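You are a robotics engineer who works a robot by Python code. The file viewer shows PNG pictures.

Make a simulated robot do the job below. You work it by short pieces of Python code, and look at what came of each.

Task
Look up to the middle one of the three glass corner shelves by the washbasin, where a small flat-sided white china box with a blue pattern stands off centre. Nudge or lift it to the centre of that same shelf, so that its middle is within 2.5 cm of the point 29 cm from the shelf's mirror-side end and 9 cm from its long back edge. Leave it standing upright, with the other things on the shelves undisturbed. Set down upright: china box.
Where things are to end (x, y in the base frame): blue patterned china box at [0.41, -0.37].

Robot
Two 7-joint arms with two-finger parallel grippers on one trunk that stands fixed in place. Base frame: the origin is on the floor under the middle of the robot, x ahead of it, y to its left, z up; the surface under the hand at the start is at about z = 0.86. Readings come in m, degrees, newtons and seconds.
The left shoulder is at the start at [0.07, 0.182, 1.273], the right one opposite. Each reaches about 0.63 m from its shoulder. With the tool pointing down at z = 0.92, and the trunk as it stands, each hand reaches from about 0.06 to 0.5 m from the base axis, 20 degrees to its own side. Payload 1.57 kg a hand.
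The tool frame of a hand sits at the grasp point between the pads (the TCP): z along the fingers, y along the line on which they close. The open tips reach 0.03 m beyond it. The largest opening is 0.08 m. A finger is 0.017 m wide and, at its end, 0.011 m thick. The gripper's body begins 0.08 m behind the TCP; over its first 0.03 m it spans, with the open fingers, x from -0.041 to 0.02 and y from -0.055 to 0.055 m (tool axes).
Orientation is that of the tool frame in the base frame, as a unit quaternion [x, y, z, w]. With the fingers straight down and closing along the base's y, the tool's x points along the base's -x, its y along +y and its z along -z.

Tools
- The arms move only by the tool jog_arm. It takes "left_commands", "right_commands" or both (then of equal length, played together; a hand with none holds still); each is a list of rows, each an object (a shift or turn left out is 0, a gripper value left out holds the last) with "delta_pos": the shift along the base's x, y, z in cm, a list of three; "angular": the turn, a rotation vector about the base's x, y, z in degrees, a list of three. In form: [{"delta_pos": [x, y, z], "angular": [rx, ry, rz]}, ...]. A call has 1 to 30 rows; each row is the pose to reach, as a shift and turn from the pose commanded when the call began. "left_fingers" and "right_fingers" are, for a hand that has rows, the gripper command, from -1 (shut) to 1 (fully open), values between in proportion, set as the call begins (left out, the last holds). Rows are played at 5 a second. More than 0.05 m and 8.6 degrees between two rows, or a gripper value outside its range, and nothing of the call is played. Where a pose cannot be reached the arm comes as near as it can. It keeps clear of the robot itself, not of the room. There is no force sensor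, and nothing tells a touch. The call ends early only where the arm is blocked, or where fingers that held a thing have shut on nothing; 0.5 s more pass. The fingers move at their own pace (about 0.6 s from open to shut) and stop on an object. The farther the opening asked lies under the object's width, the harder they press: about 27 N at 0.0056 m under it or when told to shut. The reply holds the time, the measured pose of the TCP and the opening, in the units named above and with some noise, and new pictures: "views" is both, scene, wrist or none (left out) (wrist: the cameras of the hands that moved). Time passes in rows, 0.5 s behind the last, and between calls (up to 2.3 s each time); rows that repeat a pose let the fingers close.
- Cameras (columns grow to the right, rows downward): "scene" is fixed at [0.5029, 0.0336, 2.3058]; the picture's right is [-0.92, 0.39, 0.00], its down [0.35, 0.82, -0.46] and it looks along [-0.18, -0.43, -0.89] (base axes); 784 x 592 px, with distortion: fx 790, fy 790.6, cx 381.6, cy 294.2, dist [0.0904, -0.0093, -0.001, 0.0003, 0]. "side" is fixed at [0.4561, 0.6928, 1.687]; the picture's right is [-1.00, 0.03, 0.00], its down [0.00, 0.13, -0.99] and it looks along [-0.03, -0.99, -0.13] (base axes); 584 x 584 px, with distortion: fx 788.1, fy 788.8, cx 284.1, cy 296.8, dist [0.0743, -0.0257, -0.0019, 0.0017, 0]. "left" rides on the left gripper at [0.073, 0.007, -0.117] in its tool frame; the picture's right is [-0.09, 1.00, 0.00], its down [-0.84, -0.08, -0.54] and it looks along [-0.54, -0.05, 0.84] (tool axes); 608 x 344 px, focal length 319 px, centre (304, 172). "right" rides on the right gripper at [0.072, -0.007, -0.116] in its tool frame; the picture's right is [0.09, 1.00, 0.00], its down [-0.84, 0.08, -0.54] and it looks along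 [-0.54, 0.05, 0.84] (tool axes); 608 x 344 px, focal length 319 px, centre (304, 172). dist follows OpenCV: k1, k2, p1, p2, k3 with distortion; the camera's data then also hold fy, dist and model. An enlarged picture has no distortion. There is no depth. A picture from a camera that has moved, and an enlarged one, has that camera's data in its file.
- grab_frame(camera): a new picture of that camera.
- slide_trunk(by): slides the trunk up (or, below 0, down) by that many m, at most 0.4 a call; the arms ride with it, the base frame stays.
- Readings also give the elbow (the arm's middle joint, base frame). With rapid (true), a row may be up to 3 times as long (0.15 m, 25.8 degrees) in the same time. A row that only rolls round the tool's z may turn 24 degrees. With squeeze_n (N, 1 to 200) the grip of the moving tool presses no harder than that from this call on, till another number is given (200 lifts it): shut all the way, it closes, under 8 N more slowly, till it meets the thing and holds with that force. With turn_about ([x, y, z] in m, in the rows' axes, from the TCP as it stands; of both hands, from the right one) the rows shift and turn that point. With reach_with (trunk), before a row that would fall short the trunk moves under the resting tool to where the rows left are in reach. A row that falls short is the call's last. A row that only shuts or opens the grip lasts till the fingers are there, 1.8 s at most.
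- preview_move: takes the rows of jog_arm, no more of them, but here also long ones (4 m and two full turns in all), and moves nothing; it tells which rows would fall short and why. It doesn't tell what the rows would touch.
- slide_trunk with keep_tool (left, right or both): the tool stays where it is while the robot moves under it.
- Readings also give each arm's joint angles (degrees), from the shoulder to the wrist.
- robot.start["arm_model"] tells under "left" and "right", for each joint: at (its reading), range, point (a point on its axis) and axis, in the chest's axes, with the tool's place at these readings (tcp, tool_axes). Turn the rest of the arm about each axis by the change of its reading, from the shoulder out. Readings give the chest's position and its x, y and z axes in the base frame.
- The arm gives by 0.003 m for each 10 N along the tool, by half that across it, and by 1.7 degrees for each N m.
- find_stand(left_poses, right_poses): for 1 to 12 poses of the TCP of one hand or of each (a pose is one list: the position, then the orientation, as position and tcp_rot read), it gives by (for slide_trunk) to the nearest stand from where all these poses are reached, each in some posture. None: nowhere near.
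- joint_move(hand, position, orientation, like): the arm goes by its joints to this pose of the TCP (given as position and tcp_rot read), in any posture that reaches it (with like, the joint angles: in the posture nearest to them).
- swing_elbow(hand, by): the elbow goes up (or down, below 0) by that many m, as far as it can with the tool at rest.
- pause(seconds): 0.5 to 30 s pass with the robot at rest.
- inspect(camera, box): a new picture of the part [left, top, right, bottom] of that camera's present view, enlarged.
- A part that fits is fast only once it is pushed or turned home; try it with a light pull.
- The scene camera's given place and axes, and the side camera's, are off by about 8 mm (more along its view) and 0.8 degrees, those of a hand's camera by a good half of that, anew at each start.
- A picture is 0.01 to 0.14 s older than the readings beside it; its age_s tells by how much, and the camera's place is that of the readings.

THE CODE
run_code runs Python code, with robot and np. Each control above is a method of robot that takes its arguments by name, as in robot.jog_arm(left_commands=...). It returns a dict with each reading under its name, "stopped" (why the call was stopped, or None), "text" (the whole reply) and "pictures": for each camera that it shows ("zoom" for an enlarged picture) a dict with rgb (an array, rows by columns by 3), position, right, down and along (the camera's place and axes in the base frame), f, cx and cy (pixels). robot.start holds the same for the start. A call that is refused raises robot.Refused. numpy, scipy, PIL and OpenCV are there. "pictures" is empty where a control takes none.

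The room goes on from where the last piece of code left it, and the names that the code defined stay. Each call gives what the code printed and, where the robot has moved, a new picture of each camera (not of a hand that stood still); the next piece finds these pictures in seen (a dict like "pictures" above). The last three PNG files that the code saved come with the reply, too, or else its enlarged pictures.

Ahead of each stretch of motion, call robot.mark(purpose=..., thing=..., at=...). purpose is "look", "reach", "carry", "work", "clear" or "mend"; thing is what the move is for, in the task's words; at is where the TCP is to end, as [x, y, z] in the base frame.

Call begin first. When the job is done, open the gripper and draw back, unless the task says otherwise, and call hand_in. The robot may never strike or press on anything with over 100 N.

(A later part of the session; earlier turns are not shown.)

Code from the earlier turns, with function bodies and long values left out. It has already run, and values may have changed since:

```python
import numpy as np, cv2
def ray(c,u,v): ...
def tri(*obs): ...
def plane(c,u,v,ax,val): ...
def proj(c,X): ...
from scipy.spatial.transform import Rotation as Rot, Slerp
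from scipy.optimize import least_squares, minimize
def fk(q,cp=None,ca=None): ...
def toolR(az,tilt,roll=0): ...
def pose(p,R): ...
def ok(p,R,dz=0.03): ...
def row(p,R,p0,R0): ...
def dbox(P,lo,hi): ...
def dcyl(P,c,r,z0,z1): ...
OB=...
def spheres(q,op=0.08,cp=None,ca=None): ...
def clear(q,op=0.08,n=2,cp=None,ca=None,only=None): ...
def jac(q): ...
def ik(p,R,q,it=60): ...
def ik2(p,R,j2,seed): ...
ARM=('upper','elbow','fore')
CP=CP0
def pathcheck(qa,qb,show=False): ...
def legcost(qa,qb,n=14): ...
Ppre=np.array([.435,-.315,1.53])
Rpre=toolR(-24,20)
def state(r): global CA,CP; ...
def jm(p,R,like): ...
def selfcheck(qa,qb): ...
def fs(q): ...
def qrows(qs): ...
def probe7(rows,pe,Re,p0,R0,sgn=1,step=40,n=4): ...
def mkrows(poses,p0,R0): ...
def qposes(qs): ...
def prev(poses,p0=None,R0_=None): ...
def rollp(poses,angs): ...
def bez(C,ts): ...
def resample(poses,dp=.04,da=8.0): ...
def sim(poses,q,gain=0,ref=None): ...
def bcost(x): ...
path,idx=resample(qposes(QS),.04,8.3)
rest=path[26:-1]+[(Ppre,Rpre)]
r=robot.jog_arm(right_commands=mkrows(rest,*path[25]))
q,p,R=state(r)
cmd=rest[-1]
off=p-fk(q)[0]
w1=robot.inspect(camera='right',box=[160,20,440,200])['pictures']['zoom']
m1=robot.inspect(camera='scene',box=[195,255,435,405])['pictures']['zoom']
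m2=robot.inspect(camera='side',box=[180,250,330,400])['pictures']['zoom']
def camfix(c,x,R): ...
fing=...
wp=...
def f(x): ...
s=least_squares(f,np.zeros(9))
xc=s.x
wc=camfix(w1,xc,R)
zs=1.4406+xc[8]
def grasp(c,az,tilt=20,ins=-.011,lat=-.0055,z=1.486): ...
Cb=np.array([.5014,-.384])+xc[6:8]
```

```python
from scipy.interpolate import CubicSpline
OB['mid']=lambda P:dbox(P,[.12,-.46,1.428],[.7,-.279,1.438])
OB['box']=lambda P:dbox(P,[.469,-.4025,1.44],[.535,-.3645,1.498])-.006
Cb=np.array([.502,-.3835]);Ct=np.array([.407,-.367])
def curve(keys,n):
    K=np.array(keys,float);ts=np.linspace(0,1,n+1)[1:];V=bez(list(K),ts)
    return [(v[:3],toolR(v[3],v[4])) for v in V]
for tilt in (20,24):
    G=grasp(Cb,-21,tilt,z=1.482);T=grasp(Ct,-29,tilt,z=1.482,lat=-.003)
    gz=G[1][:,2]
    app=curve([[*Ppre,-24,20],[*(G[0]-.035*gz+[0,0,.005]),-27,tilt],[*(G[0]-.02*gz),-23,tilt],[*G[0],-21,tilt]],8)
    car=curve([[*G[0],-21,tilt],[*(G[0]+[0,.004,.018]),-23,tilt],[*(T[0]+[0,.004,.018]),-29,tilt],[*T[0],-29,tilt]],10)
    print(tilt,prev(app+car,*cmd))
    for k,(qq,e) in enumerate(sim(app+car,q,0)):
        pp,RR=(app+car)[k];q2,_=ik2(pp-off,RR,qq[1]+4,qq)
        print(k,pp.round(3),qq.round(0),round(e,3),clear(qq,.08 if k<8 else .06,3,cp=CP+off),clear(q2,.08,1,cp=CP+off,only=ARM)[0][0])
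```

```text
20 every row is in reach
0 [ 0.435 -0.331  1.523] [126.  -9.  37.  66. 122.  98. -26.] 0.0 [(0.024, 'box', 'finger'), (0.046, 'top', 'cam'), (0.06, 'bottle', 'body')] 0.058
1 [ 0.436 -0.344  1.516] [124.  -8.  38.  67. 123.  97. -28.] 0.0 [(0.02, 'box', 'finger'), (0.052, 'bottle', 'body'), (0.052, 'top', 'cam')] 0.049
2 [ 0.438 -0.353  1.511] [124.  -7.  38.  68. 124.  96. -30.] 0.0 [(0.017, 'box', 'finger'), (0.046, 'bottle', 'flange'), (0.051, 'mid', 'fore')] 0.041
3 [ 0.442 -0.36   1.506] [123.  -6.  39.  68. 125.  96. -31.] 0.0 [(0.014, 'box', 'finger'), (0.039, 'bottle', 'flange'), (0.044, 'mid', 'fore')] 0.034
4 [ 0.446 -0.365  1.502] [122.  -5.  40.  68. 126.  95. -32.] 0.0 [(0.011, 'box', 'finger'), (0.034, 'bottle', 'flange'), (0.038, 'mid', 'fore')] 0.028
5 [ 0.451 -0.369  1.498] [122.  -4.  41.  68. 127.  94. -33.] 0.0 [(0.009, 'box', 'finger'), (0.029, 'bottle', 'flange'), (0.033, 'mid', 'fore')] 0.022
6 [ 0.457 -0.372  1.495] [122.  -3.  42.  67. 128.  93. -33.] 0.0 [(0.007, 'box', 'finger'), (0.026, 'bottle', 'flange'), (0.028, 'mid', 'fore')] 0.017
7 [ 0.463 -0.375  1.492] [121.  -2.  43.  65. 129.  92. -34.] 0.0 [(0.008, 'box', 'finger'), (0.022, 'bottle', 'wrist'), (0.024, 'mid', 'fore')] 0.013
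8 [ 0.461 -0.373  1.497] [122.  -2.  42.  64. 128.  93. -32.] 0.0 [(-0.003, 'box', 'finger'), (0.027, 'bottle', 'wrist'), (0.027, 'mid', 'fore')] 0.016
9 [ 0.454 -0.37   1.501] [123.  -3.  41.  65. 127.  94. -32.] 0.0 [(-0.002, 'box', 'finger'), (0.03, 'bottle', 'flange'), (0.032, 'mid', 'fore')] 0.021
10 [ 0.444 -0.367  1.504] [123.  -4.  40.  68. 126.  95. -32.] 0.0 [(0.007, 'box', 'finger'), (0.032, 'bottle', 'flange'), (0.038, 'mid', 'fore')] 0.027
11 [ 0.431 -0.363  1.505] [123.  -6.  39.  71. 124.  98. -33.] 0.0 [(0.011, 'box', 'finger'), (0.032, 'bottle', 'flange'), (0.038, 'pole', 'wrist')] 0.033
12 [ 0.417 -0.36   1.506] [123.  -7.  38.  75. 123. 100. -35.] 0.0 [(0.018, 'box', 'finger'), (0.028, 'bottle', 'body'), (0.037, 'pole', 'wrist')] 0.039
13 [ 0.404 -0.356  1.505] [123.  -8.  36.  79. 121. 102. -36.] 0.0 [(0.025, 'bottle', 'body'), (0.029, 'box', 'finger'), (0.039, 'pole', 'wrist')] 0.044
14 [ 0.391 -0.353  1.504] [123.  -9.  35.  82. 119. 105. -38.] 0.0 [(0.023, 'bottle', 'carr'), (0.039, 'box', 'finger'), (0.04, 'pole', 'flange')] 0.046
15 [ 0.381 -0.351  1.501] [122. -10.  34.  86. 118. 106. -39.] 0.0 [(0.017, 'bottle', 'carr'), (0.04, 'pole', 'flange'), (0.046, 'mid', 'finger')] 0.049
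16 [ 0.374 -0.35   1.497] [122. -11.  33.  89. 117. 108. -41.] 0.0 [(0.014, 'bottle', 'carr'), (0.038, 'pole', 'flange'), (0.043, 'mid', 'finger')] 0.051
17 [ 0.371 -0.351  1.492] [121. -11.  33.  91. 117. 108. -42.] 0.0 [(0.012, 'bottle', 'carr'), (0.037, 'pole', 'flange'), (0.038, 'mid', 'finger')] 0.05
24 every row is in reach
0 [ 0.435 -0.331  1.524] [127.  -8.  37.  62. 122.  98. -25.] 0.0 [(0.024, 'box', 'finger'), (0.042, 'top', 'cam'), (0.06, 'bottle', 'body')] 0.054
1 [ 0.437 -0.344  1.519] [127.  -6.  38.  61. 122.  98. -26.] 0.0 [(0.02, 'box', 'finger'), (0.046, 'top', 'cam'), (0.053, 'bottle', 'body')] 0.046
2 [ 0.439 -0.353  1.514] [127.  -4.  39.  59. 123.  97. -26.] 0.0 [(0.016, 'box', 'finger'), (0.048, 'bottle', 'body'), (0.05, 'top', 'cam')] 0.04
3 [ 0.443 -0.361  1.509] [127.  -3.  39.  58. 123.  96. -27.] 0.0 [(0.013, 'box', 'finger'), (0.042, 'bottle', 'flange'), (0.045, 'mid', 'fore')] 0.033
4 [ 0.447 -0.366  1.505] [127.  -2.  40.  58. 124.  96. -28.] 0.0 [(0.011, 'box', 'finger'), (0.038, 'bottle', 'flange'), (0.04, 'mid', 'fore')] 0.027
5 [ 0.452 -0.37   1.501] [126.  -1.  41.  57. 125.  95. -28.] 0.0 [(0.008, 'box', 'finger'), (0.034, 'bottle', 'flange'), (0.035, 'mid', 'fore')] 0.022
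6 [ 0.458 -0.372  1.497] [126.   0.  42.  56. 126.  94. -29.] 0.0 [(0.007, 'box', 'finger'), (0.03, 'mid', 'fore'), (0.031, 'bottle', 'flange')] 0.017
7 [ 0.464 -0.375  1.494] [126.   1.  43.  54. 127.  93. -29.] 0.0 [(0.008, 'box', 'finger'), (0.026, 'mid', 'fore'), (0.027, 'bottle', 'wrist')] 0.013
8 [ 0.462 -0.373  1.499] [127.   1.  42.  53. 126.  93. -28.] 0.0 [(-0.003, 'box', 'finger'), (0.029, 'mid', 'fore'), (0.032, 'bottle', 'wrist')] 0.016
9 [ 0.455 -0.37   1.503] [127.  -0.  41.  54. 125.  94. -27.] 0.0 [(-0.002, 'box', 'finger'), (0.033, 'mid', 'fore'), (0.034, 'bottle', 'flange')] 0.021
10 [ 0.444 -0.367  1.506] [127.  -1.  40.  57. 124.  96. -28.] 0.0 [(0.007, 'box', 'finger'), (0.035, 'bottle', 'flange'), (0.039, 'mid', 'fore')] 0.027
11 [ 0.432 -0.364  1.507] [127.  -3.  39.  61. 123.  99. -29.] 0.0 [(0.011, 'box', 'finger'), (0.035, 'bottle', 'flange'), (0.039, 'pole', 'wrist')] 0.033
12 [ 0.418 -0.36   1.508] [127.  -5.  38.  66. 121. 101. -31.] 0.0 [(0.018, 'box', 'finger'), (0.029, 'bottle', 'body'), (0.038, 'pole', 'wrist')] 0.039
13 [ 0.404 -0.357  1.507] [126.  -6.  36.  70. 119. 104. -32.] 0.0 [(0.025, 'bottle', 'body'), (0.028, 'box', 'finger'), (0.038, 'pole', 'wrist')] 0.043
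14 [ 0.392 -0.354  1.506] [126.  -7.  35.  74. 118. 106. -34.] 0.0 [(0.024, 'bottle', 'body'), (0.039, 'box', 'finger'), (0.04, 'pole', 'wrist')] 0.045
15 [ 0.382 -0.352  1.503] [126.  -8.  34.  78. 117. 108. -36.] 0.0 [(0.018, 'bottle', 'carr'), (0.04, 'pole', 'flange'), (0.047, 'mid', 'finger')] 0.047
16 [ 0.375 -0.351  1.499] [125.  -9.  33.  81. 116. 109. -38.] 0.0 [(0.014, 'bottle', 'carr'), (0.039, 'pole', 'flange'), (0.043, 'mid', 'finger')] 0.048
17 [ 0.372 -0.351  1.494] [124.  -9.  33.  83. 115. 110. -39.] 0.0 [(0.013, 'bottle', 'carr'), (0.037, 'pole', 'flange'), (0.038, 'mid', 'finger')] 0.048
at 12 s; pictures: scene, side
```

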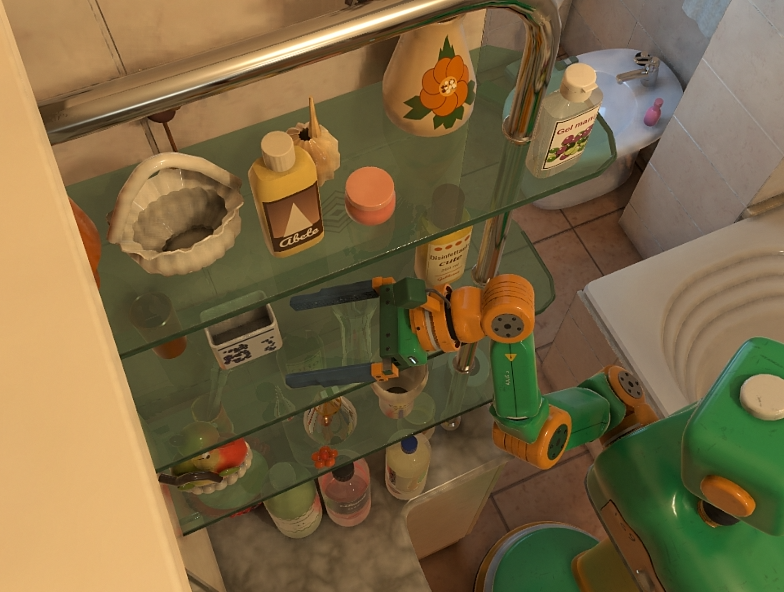

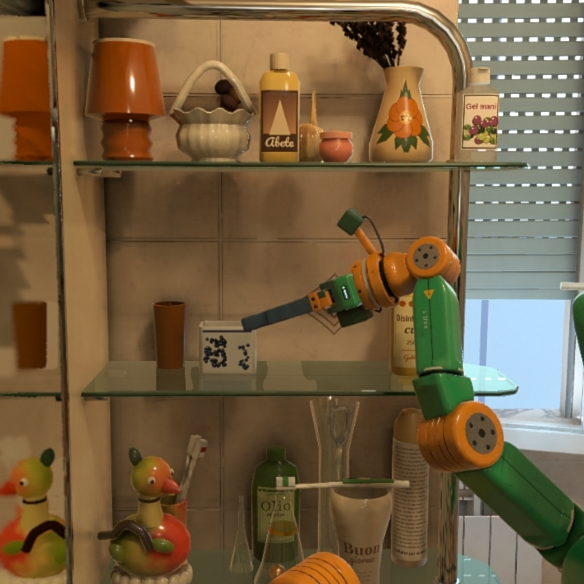

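```python
tilt=20;G=grasp(Cb,-21,tilt,z=1.483);gz=G[1][:,2]
app=curve([[*Ppre,-24,20],[*(G[0]-.035*gz+[0,0,.005]),-27,tilt],[*(G[0]-.02*gz),-23,tilt],[*G[0],-21,tilt]],8)
robot.mark(purpose='reach',thing='blue patterned china box',at=[float(v) for v in G[0]])
r=robot.jog_arm(right_commands=mkrows(app,*cmd));q,p,R=state(r);cmd=app[-1];off=p-fk(q)[0];print(G[0],clear(q,.08,4,cp=CP+off))
n1=robot.inspect(camera='scene',box=[180,200,560,440])['pictures']['zoom']
n2=robot.inspect(camera='right',box=[150,20,450,220])['pictures']['zoom']
```

```text
t 13.8 stopped None p [ 0.4621 -0.375   1.4951] az/tilt [-21.2  20. ] open 0.0799 q [122.   -2.5  43.3  65.4 128.7  92.5 -33.9] elbow [0.2458, -0.1876, 1.4019] chest [ 3.7000e-03 -1.1000e-03  1.2727e+00] fkerr [-0.0056  0.0006  0.0012]
[ 0.46344123 -0.37458997  1.4932606 ] [(0.008, 'box', 'finger'), (0.022, 'bottle', 'wrist'), (0.025, 'mid', 'fore'), (0.041, 'pole', 'wrist')]
at 14 s; pictures: scene, right, side, 367_zoom.png, 368_zoom.png
```

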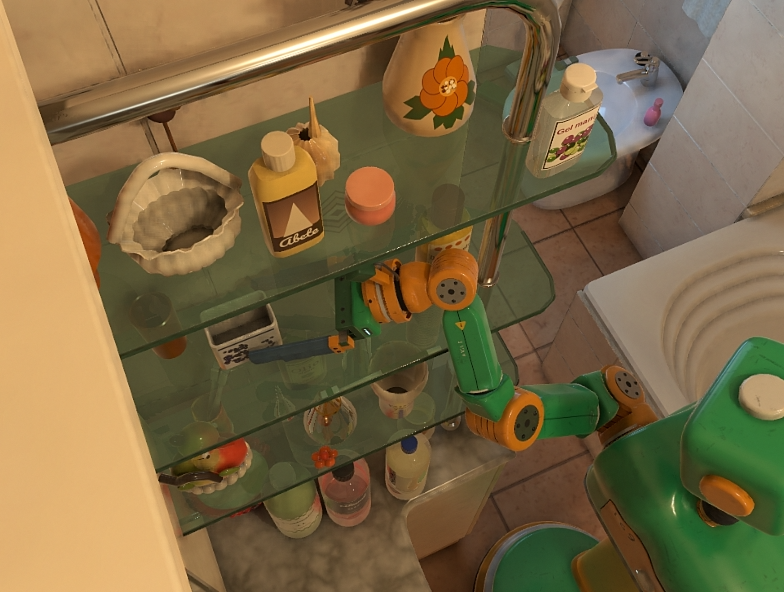

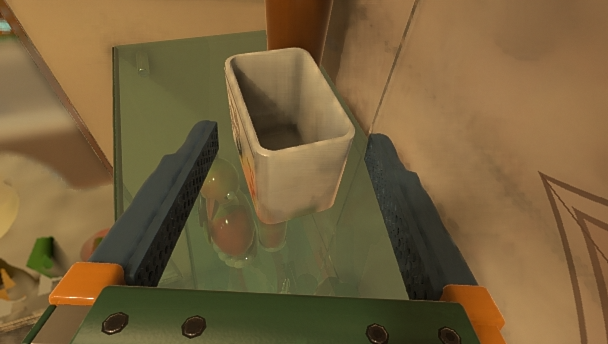

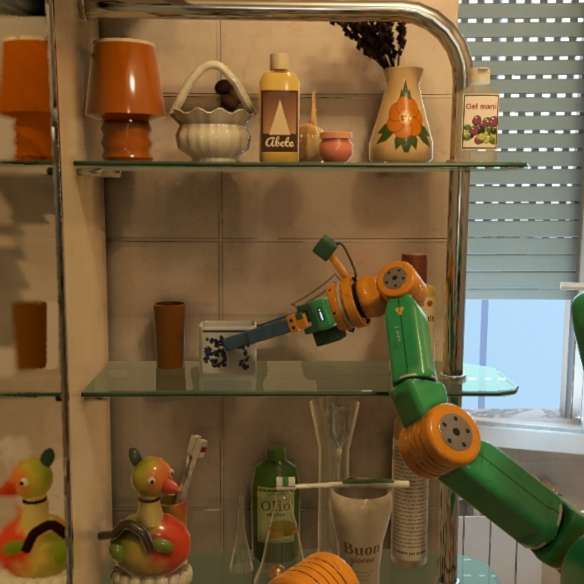

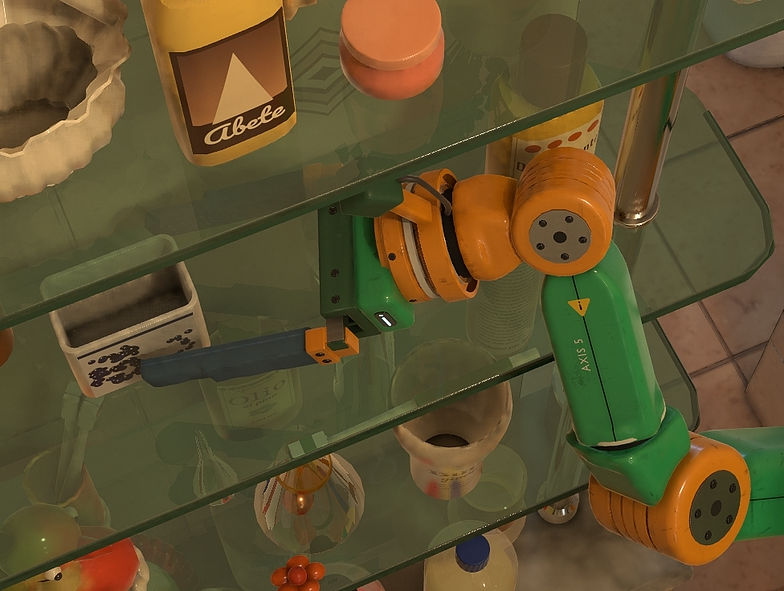

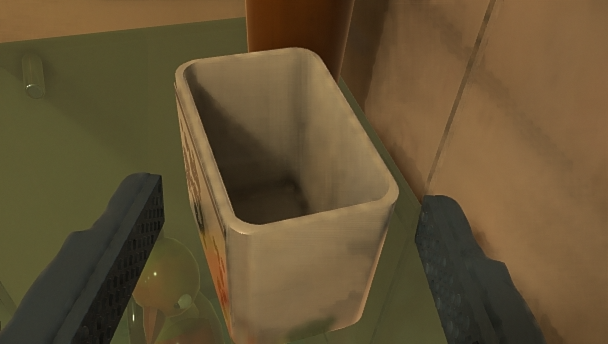

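```python
wc=camfix(n2,xc,R);h=np.r_[R[:2,2],0];h/=np.linalg.norm(h);nn=np.array([-h[1],h[0],0]);tip=p+.03*R[:,2]
rim=[plane(wc,u,v,2,1.5042) for u,v in ((398,190),(226,222),(176,72),(318,55))]
for X in rim: print(X,'along',round((X-tip)@h,4),'lat',round((X-tip)@nn,4))
over=-(rim[0]-tip)@h;adv=float(np.clip(.0135-over,0,.006));print('overlap',over,'advance',adv)
tgt=(cmd[0]+adv*h,cmd[1])
robot.mark(purpose='reach',thing='blue patterned china box',at=[float(v) for v in tgt[0]])
r=robot.jog_arm(right_commands=mkrows([tgt]*3,*cmd),right_fingers=-1,squeeze_n=16);q,p,R=state(r);cmd=tgt
n3=robot.inspect(camera='right',box=[150,20,450,220])['pictures']['zoom']
n4=robot.inspect(camera='side',box=[180,250,330,400])['pictures']['zoom']
```

```text
[ 0.4681 -0.4083  1.5042] along -0.0106 lat -0.0289
[ 0.4689 -0.3603  1.5042] along -0.0272 lat 0.0162
[ 0.5335 -0.3604  1.5042] along 0.0331 lat 0.0394
[ 0.5333 -0.4083  1.5042] along 0.0502 lat -0.0053
overlap 0.010563543413226482 advance 0.0029364565867735174
t 14.9 stopped None p [ 0.4658 -0.3756  1.4948] az/tilt [-20.9  20.3] open 0.0554 q [122.3  -1.8  43.6  63.5 128.7  91.7 -33.1] elbow [0.2476, -0.189, 1.4028] chest [ 3.5000e-03 -7.0000e-04  1.2727e+00] fkerr [-0.0062 -0.0003  0.0012]
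at 15 s; pictures: scene, right, side, 371_zoom.png, 372_zoom.png
```

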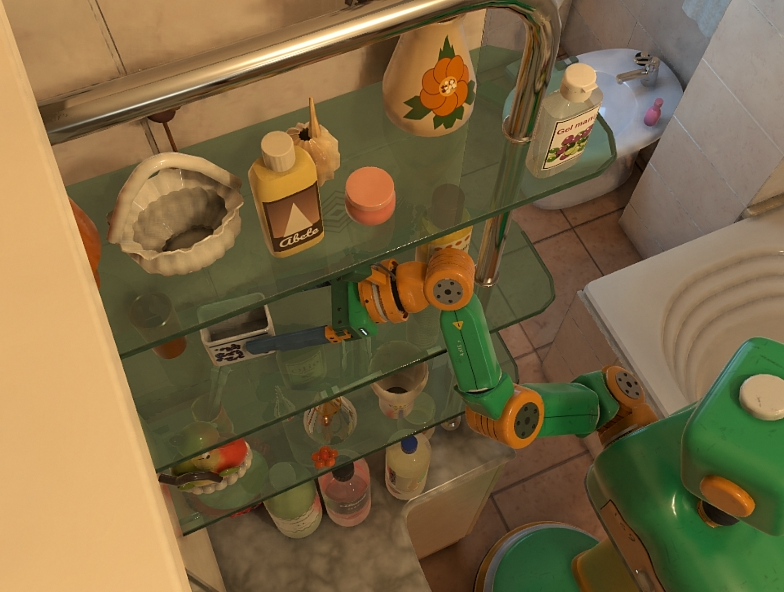

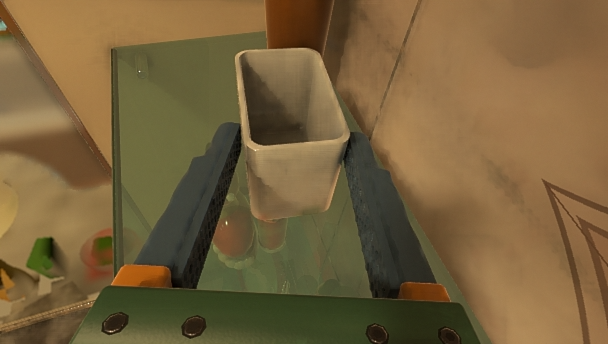

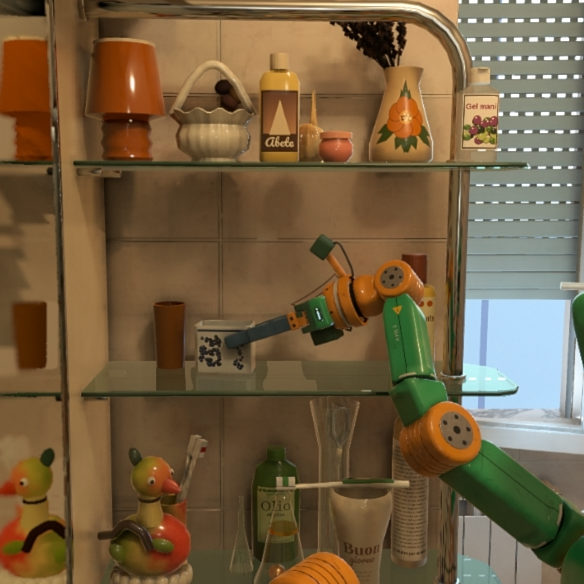

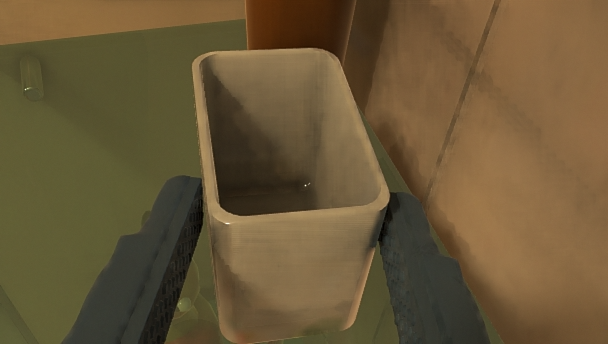

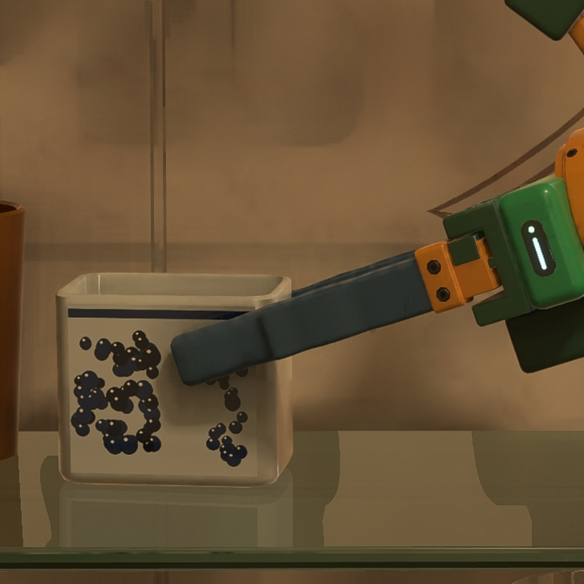

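```python
z=robot.inspect(camera='right',box=[150,20,450,220]);n5=z['pictures']['zoom'];print(z['text'][:400])
n6=robot.inspect(camera='scene',box=[180,265,330,385])['pictures']['zoom']
wc=camfix(n3,xc,R);h=np.r_[R[:2,2],0];h/=np.linalg.norm(h);nn=np.array([-h[1],h[0],0]);tip=p+.03*R[:,2]
rim=[plane(wc,u,v,2,1.5042) for u,v in ((387,205),(212,216),(196,57),(333,53))]
for X in rim: print(X,'along',round((X-tip)@h,4),'lat',round((X-tip)@nn,4))
d=rim[2]+rim[3]-rim[0]-rim[1];print(np.mean(rim,0),np.degrees(np.arctan2(d[1],d[0])))
```

```text
1.72 times; it has an f, cx and cy of its own
[ 0.4689 -0.4051  1.5042] along -0.0147 lat -0.0264
[ 0.4771 -0.3593  1.5042] along -0.0234 lat 0.0193
[ 0.5454 -0.3701  1.5042] along 0.0442 lat 0.0336
[ 0.5384 -0.4157  1.5042] along 0.054 lat -0.0115
[ 0.50745 -0.38755  1.5042 ] -8.827379647223019
at 15 s; pictures: 374_zoom.png, 375_zoom.png
```

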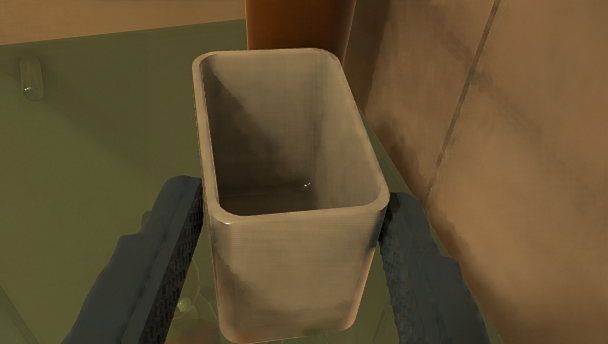

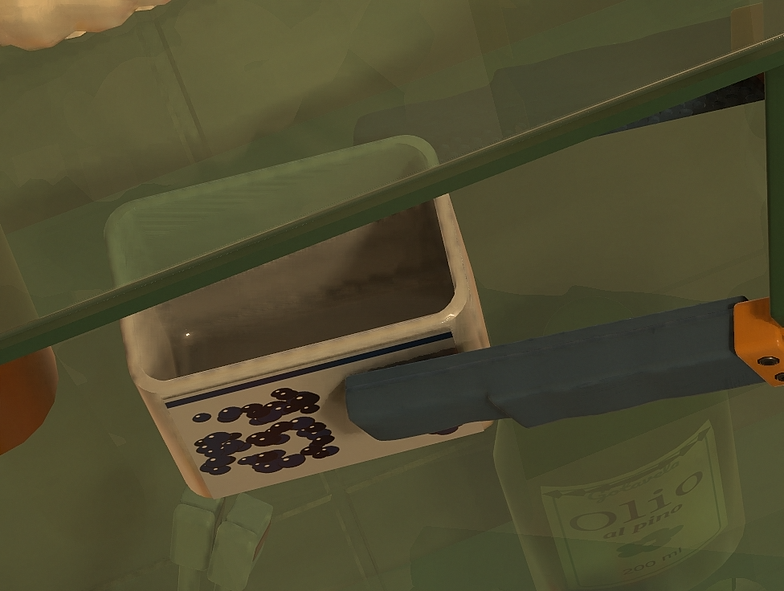

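```python
Cn=np.array([.5068,-.3877,0]);off=p-fk(q)[0];OB.pop('box',None)
Ct=np.array([.406,-.367,0]);azT=-27
rel=Rot.from_euler('z',azT+21,degrees=True).apply(cmd[0]-Cn);PT_=Ct+rel
car=curve([[*cmd[0],-21,20],[*(cmd[0]+[0,.002,.012]),-21.5,20],[*((cmd[0]+PT_)/2+[0,.006,.008]),-26,20],[*(PT_+[0,.002,.012]),azT,20],[*(PT_-[0,0,.0007]),azT,20]],13)
txt=prev(car,*cmd);print(txt,PT_)
cl=[]
for k,(qq,e) in enumerate(sim(car,q,0)):
    c=clear(qq,.056,3,cp=CP+off);cl.append(c[0][0])
    if k%3==0: print(k,car[k][0].round(4),qq.round(0),c)
print('open',clear(qq,.068,1,cp=CP+off))
if txt=='every row is in reach' and min(cl)>=.009:
    robot.mark(purpose='carry',thing='blue patterned china box',at=[float(v) for v in PT_])
    r=robot.jog_arm(right_commands=mkrows(car,*cmd));q,p,R=state(r);cmd=car[-1];off=p-fk(q)[0]
    o1=robot.inspect(camera='right',box=[150,20,450,220])['pictures']['zoom']
    o2=robot.inspect(camera='side',box=[250,250,400,400])['pictures']['zoom']
```

```text
every row is in reach [ 0.36686087 -0.35077179  1.4932606 ]
0 [ 0.4645 -0.3746  1.4964] [122.  -2.  43.  64. 128.  92. -33.] [(0.025, 'bottle', 'wrist'), (0.026, 'mid', 'fore'), (0.045, 'pole', 'wrist')]
3 [ 0.4438 -0.3674  1.5013] [123.  -5.  41.  69. 126.  96. -34.] [(0.03, 'bottle', 'flange'), (0.038, 'mid', 'fore'), (0.038, 'pole', 'wrist')]
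6 [ 0.4108 -0.3586  1.5022] [123.  -8.  38.  79. 122. 102. -37.] [(0.024, 'bottle', 'body'), (0.034, 'pole', 'wrist'), (0.048, 'mid', 'finger')]
9 [ 0.3803 -0.3521  1.5   ] [123. -10.  35.  86. 118. 107. -42.] [(0.016, 'bottle', 'carr'), (0.034, 'pole', 'flange'), (0.045, 'mid', 'finger')]
12 [ 0.3669 -0.3508  1.4926] [122. -11.  34.  92. 117. 110. -45.] [(0.009, 'bottle', 'carr'), (0.03, 'pole', 'flange'), (0.038, 'mid', 'finger')]
open [(0.003, 'bottle', 'carr')]
t 17.3 stopped stopped in row 10 (right hand): the held thing left the tool; the commanded pose is now the measured one p [ 0.3849 -0.3522  1.5021] az/tilt [-26.3  20.1] open 0.0295 q [123.2 -10.1  36.   85.  118.8 105.5 -40.7] elbow [0.2428, -0.1572, 1.4058] chest [ 3.2000e-03 -5.0000e-04  1.2727e+00] fkerr [-0.0051 -0.0006  0.0011]
at 18 s; pictures: scene, right, side, 378_zoom.png, 379_zoom.png
```

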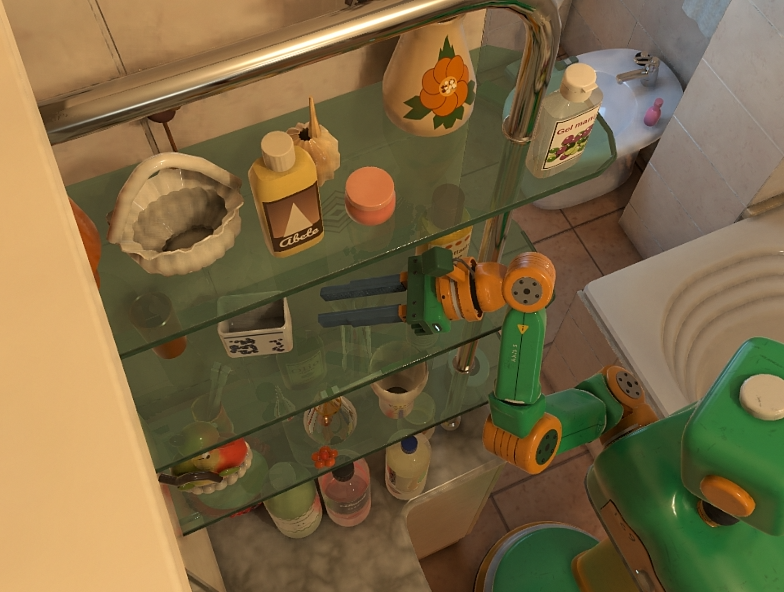

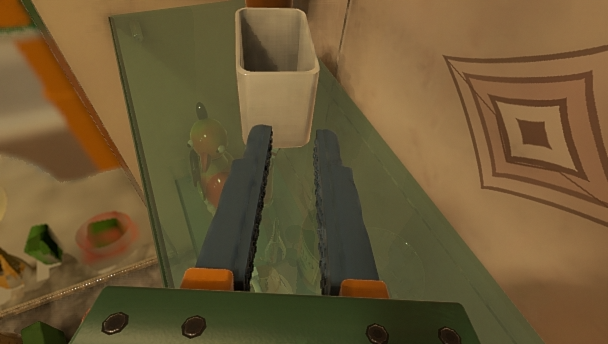

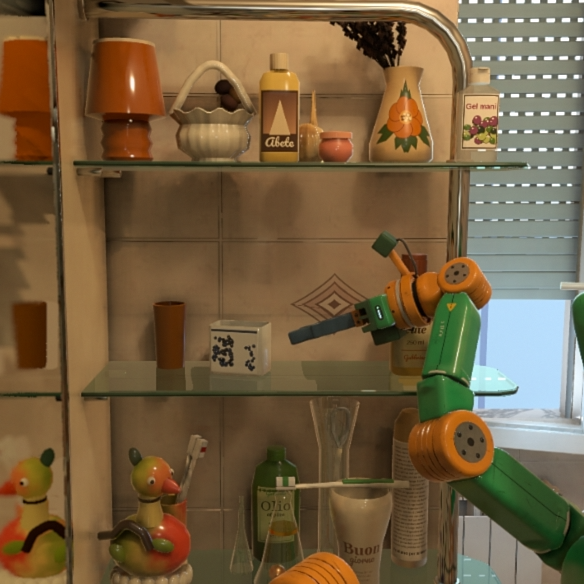

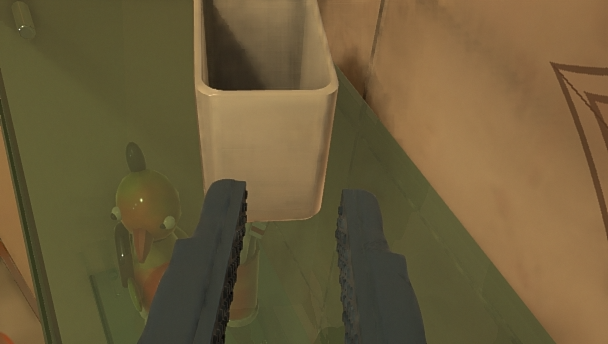

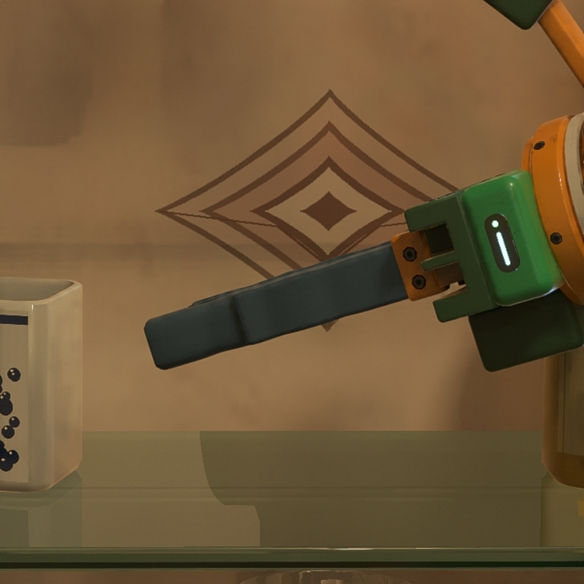

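```python
u1=robot.inspect(camera='right',box=[140,0,420,170])['pictures']['zoom']
u2=robot.inspect(camera='scene',box=[190,275,321,374])['pictures']['zoom']
u3=robot.inspect(camera='side',box=[190,300,287,397])['pictures']['zoom']
print(r['text'])
```

```text
time_s: 17.3
left_position: [0.4182, 0.1829, 1.2005]
left_tcp_rot: [-0.001, 1.0, 0.0, -0.002]
left_opening: 0.0803
left_joint angles: [108.5, 32.7, -83.7, 68.3, 99.1, -110.7, 38.4]
left_elbow: [0.2554, 0.2794, 1.3366]
right_position: [0.3849, -0.3522, 1.5021]
right_tcp_rot: [0.798, -0.186, 0.558, 0.131]
right_opening: 0.0295
right_joint angles: [123.2, -10.1, 36.0, 85.0, 118.8, 105.5, -40.7]
right_elbow: [0.2428, -0.1572, 1.4058]
right joints allow a turn about the tool's z of: [200.0, -120.0]
trunk travel left (down, up): [-0.91, 0.03]
chest position: [0.0032, -0.0005, 1.2727]
chest axes: [[1.0, 0.0, -0.0028], [0.0, 1.0, 0.0], [0.0028, 0.0, 1.0]]
stopped in row 10 (right hand): the held thing left the tool; the commanded pose is now the measured one
at 18 s; pictures: 381_zoom.png, 382_zoom.png, 383_zoom.png
```

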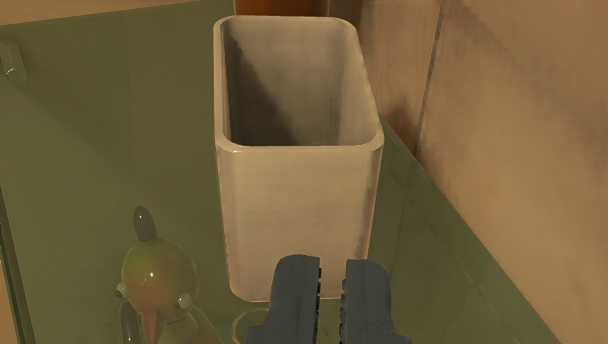

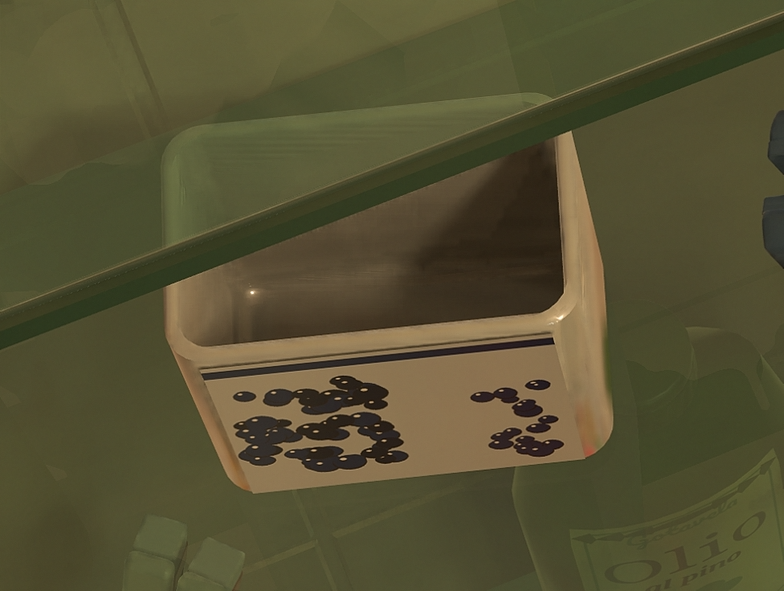

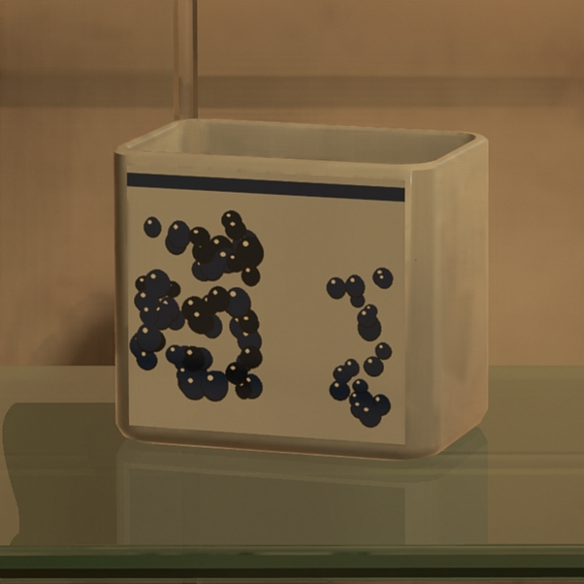

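```python
A_=tri((u3,127,173),(u2,201,373));B_=tri((u3,405,187),(u2,553,337));print(A_,B_)
d=A_[0]-B_[0];yaw=np.degrees(np.arctan2(d[1],d[0]));nb=np.array([-np.sin(np.radians(yaw)),np.cos(np.radians(yaw)),0]);C1=(A_[0]+B_[0])/2-.025*nb;print(C1,yaw)
wc=camfix(u1,xc,R);rim=[plane(wc,u,v,2,1.5042) for u,v in ((381,147),(220,149),(217,21),(352,21))]
d=rim[2]+rim[3]-rim[0]-rim[1];print(np.mean(rim,0),np.degrees(np.arctan2(d[1],d[0])))
cmd=(p.copy(),R.copy());off=p-fk(q)[0]
C1=(C1+[0,.001,0]+np.mean(rim,0))/2;Rb=Rot.from_euler('z',yaw,degrees=True).as_matrix()
OB['box']=lambda P:dbox((P-[C1[0],C1[1],0])@Rb,[-.033,-.019,1.44],[.033,.019,1.498])-.006
azG=round(yaw)-1
G=grasp(C1[:2],azG,20,ins=.018,lat=0,z=1.477);gz=G[1][:,2]
app=curve([[*p,-26.3,20.1],[*(p+[.002,-.001,0]),-26,20],[*(p+[.005,-.002,0]),-25.5,20],[*(G[0]-.05*np.r_[gz[:2],0]+[0,0,.006]),-21,20],[*(G[0]-.02*gz),azG,20],[*G[0],azG,20]],11)
print(prev(app,*cmd))
for k,(qq,e) in enumerate(sim(app,q,0)): print(k,app[k][0].round(3),qq.round(0),clear(qq,.08,4,cp=CP+off),'shut',clear(qq,.01,1,cp=CP+off))
bx=OB.pop('box')
for azT in (-21,-23,-25,-27):
    T=grasp(Ct[:2],azT,20,ins=.018,lat=0,z=1.477);q2,e=ik(T[0]-off,T[1],qq);print(azT,q2.round(0),clear(q2,.08,3,cp=CP+off))
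```

```text
(array([ 0.524 , -0.3697,  1.5032]), [0.0014, 0.0014]) (array([ 0.4611, -0.3513,  1.5029]), [0.0013, 0.0013])
[ 0.48553096 -0.38449444  1.50305   ] -16.30566643788703
[ 0.483525 -0.3838    1.5042  ] -17.424027028371118
every row is in reach
0 [ 0.386 -0.353  1.502] [123. -10.  36.  84. 119. 106. -41.] [(0.01, 'bottle', 'carr'), (0.034, 'box', 'finger'), (0.034, 'pole', 'flange'), (0.047, 'mid', 'finger')] shut [(0.019, 'bottle', 'body')]
1 [ 0.389 -0.354  1.502] [123. -10.  37.  84. 119. 105. -41.] [(0.011, 'bottle', 'carr'), (0.032, 'box', 'finger'), (0.033, 'pole', 'flange'), (0.047, 'mid', 'finger')] shut [(0.019, 'bottle', 'body')]
2 [ 0.393 -0.355  1.501] [123.  -9.  37.  83. 120. 104. -40.] [(0.015, 'bottle', 'carr'), (0.028, 'box', 'finger'), (0.032, 'pole', 'wrist'), (0.046, 'mid', 'finger')] shut [(0.019, 'bottle', 'body')]
3 [ 0.401 -0.358  1.5  ] [123.  -8.  38.  82. 121. 104. -40.] [(0.018, 'bottle', 'body'), (0.023, 'box', 'finger'), (0.028, 'pole', 'wrist'), (0.045, 'mid', 'finger')] shut [(0.018, 'bottle', 'body')]
4 [ 0.41  -0.36   1.498] [123.  -8.  40.  80. 123. 102. -40.] [(0.017, 'box', 'finger'), (0.018, 'bottle', 'body'), (0.025, 'pole', 'wrist'), (0.044, 'mid', 'finger')] shut [(0.009, 'box', 'finger')]
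5 [ 0.42  -0.364  1.497] [123.  -6.  41.  77. 125. 101. -40.] [(0.012, 'box', 'finger'), (0.02, 'bottle', 'flange'), (0.022, 'pole', 'wrist'), (0.04, 'mid', 'fore')] shut [(-0.003, 'box', 'finger')]
6 [ 0.432 -0.367  1.495] [123.  -5.  43.  74. 126.  99. -39.] [(0.011, 'box', 'finger'), (0.017, 'bottle', 'flange'), (0.022, 'pole', 'wrist'), (0.034, 'mid', 'fore')] shut [(-0.015, 'box', 'finger')]
7 [ 0.444 -0.371  1.494] [123.  -3.  44.  71. 128.  97. -39.] [(0.011, 'box', 'finger'), (0.014, 'bottle', 'flange'), (0.024, 'pole', 'wrist'), (0.028, 'mid', 'fore')] shut [(-0.023, 'box', 'finger')]
8 [ 0.455 -0.375  1.492] [123.  -2.  45.  67. 130.  95. -38.] [(0.011, 'bottle', 'wrist'), (0.012, 'box', 'finger'), (0.022, 'mid', 'fore'), (0.028, 'pole', 'wrist')] shut [(-0.023, 'box', 'finger')]
9 [ 0.466 -0.378  1.49 ] [123.  -0.  46.  64. 131.  93. -37.] [(0.007, 'bottle', 'wrist'), (0.012, 'box', 'finger'), (0.017, 'mid', 'fore'), (0.034, 'pole', 'wrist')] shut [(-0.023, 'box', 'finger')]
10 [ 0.475 -0.381  1.487] [123.   1.  47.  61. 131.  91. -37.] [(0.006, 'bottle', 'wrist'), (0.012, 'box', 'finger'), (0.012, 'mid', 'fore'), (0.041, 'lowthings', 'finger')] shut [(-0.023, 'box', 'finger')]
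-21 [122.  -7.  40.  86. 124. 106. -46.] [(0.004, 'bottle', 'body'), (0.01, 'pole', 'wrist'), (0.033, 'mid', 'finger')]
-23 [121.  -8.  39.  86. 123. 105. -45.] [(0.008, 'bottle', 'body'), (0.017, 'pole', 'wrist'), (0.033, 'mid', 'finger')]
-25 [121.  -9.  38.  87. 121. 104. -43.] [(0.013, 'bottle', 'body'), (0.024, 'pole', 'wrist'), (0.033, 'mid', 'finger')]
-27 [120. -10.  37.  87. 120. 103. -41.] [(0.017, 'bottle', 'body'), (0.032, 'pole', 'wrist'), (0.033, 'mid', 'finger')]
at 18 s; pictures: scene, right, side
```

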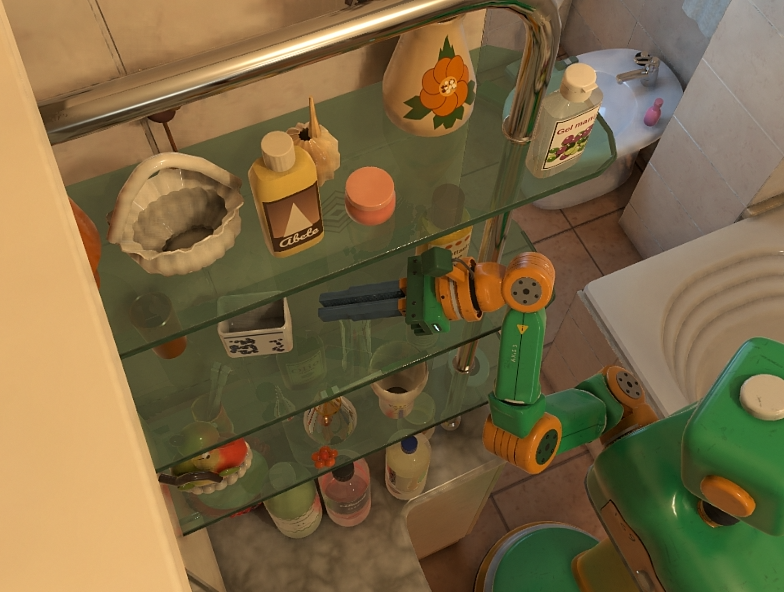

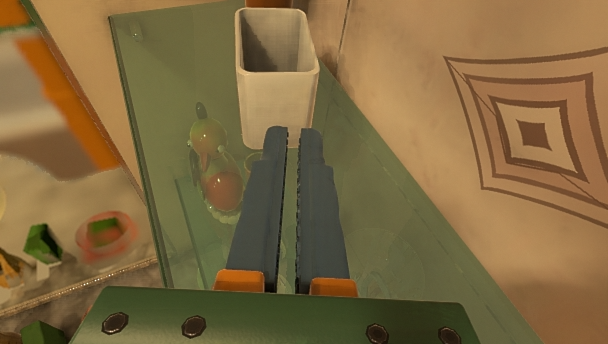

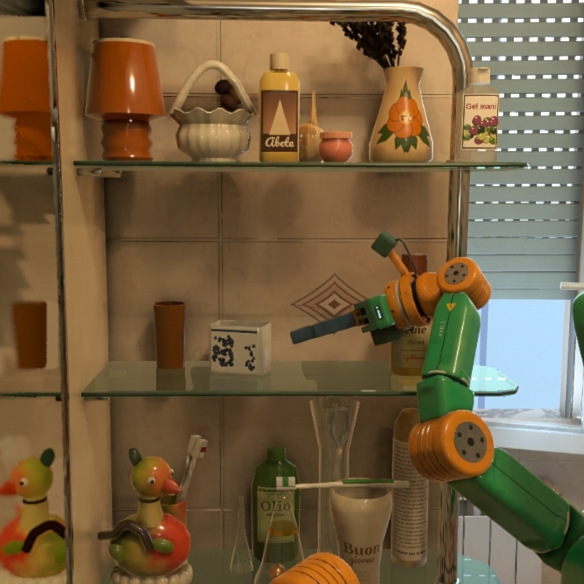

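```python
OB['box']=bx;azG=-22.5
G=grasp(C1[:2],azG,20,ins=.021,lat=-.001,z=1.479);gz=G[1][:,2]
app=curve([[*p,-26.3,20.1],[*(p+[.004,-.001,0]),-26,20],[*(p+[.008,-.003,0]),-26,20],[*(p+[.014,-.005,0]),-25.5,20],[*(G[0]-.05*np.r_[gz[:2],0]+[0,0,.006]),-24,20],[*(G[0]-.02*gz),azG,20],[*G[0],azG,20]],14)
txt=prev(app,*cmd);print(txt);cl=[]
for k,(qq,e) in enumerate(sim(app,q,0)):
    c=clear(qq,.08,3,cp=CP+off);cl.append(c[0][0]);print(k,app[k][0].round(3),c,'shut',clear(qq,.01,1,cp=CP+off))
if txt=='every row is in reach' and min(cl)>=.007:
    robot.mark(purpose='mend',thing='blue patterned china box',at=[float(v) for v in G[0]])
    r=robot.jog_arm(right_commands=mkrows(app,*cmd),right_fingers=1,squeeze_n=200);q,p,R=state(r);cmd=app[-1];off=p-fk(q)[0];print(G[0],clear(q,.08,3,cp=CP+off))
    n2=robot.inspect(camera='right',box=[130,40,470,270])['pictures']['zoom']
```

```text
every row is in reach
0 [ 0.387 -0.353  1.502] [(0.01, 'bottle', 'carr'), (0.033, 'box', 'finger'), (0.035, 'pole', 'flange')] shut [(0.02, 'bottle', 'body')]
1 [ 0.389 -0.353  1.502] [(0.012, 'bottle', 'carr'), (0.032, 'box', 'finger'), (0.035, 'pole', 'flange')] shut [(0.02, 'bottle', 'body')]
2 [ 0.391 -0.354  1.502] [(0.014, 'bottle', 'carr'), (0.03, 'box', 'finger'), (0.035, 'pole', 'flange')] shut [(0.021, 'bottle', 'body')]
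3 [ 0.394 -0.355  1.502] [(0.016, 'bottle', 'carr'), (0.027, 'box', 'finger'), (0.034, 'pole', 'wrist')] shut [(0.021, 'bottle', 'body')]
4 [ 0.399 -0.356  1.501] [(0.02, 'bottle', 'carr'), (0.024, 'box', 'finger'), (0.033, 'pole', 'wrist')] shut [(0.02, 'box', 'finger')]
5 [ 0.404 -0.358  1.501] [(0.02, 'box', 'finger'), (0.021, 'bottle', 'body'), (0.032, 'pole', 'wrist')] shut [(0.014, 'box', 'finger')]
6 [ 0.412 -0.36   1.5  ] [(0.015, 'box', 'finger'), (0.023, 'bottle', 'body'), (0.032, 'pole', 'wrist')] shut [(0.007, 'box', 'finger')]
7 [ 0.42  -0.362  1.499] [(0.012, 'box', 'finger'), (0.026, 'bottle', 'body'), (0.033, 'pole', 'wrist')] shut [(-0.002, 'box', 'finger')]
8 [ 0.429 -0.365  1.498] [(0.011, 'box', 'finger'), (0.028, 'bottle', 'flange'), (0.034, 'pole', 'wrist')] shut [(-0.012, 'box', 'finger')]
9 [ 0.44  -0.368  1.496] [(0.011, 'box', 'finger'), (0.028, 'bottle', 'flange'), (0.037, 'mid', 'fore')] shut [(-0.022, 'box', 'finger')]
10 [ 0.45  -0.371  1.495] [(0.011, 'box', 'finger'), (0.028, 'bottle', 'flange'), (0.033, 'mid', 'fore')] shut [(-0.023, 'box', 'finger')]
11 [ 0.46  -0.375  1.493] [(0.01, 'box', 'finger'), (0.028, 'bottle', 'wrist'), (0.029, 'mid', 'fore')] shut [(-0.024, 'box', 'finger')]
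12 [ 0.469 -0.379  1.492] [(0.01, 'box', 'finger'), (0.024, 'mid', 'fore'), (0.025, 'bottle', 'wrist')] shut [(-0.025, 'box', 'finger')]
13 [ 0.478 -0.382  1.489] [(0.009, 'box', 'finger'), (0.02, 'mid', 'fore'), (0.024, 'bottle', 'wrist')] shut [(-0.026, 'box', 'finger')]
t 21.4 stopped None p [ 0.4767 -0.3835  1.4887] az/tilt [-22.8  20.2] open 0.0797 q [121.2  -1.4  44.7  61.  127.9  87.8 -30.9] elbow [0.2498, -0.1923, 1.3995] chest [ 3.8000e-03 -6.0000e-04  1.2732e+00] fkerr [-0.0043  0.0013  0.002 ]
[ 0.47750188 -0.38181931  1.4892606 ] [(0.007, 'box', 'finger'), (0.019, 'mid', 'fore'), (0.023, 'bottle', 'wrist')]
at 21 s; pictures: scene, right, side, 388_zoom.png
```

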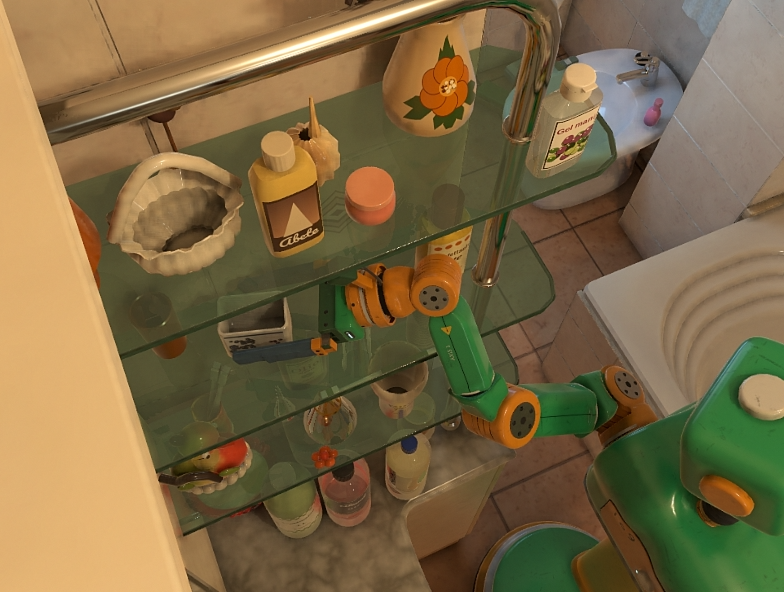

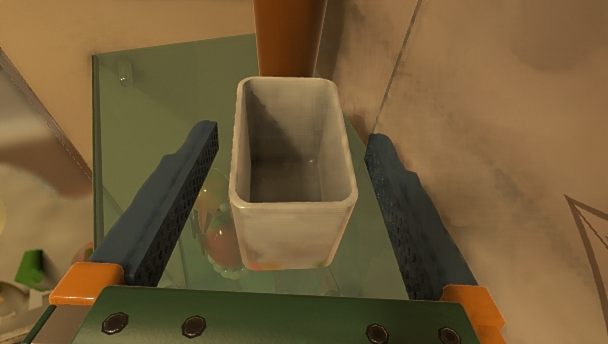

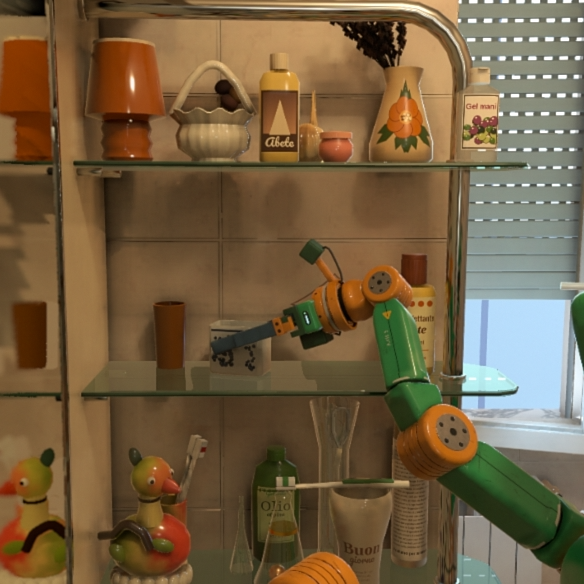

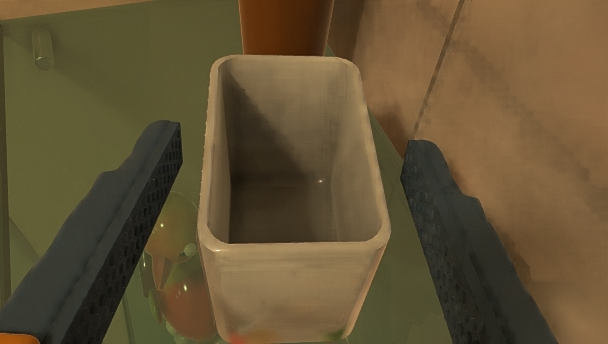

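```python
robot.mark(purpose='mend',thing='blue patterned china box',at=[float(v) for v in cmd[0]])
r=robot.jog_arm(right_commands=mkrows([cmd]*2,*cmd),right_fingers=-1,squeeze_n=24);q,p,R=state(r)
n3=robot.inspect(camera='right',box=[130,40,470,270])['pictures']['zoom']
n4=robot.inspect(camera='side',box=[180,250,330,400])['pictures']['zoom']
```

```text
t 22.8 stopped None p [ 0.4769 -0.383   1.4891] az/tilt [-22.7  20.1] open 0.0496 q [121.   -1.6  44.7  61.3 128.   87.6 -31. ] elbow [0.2498, -0.1923, 1.3995] chest [ 3.5000e-03 -5.0000e-04  1.2732e+00] fkerr [-0.0042  0.0015  0.0019]
at 23 s; pictures: scene, right, side, 391_zoom.png, 392_zoom.png
```

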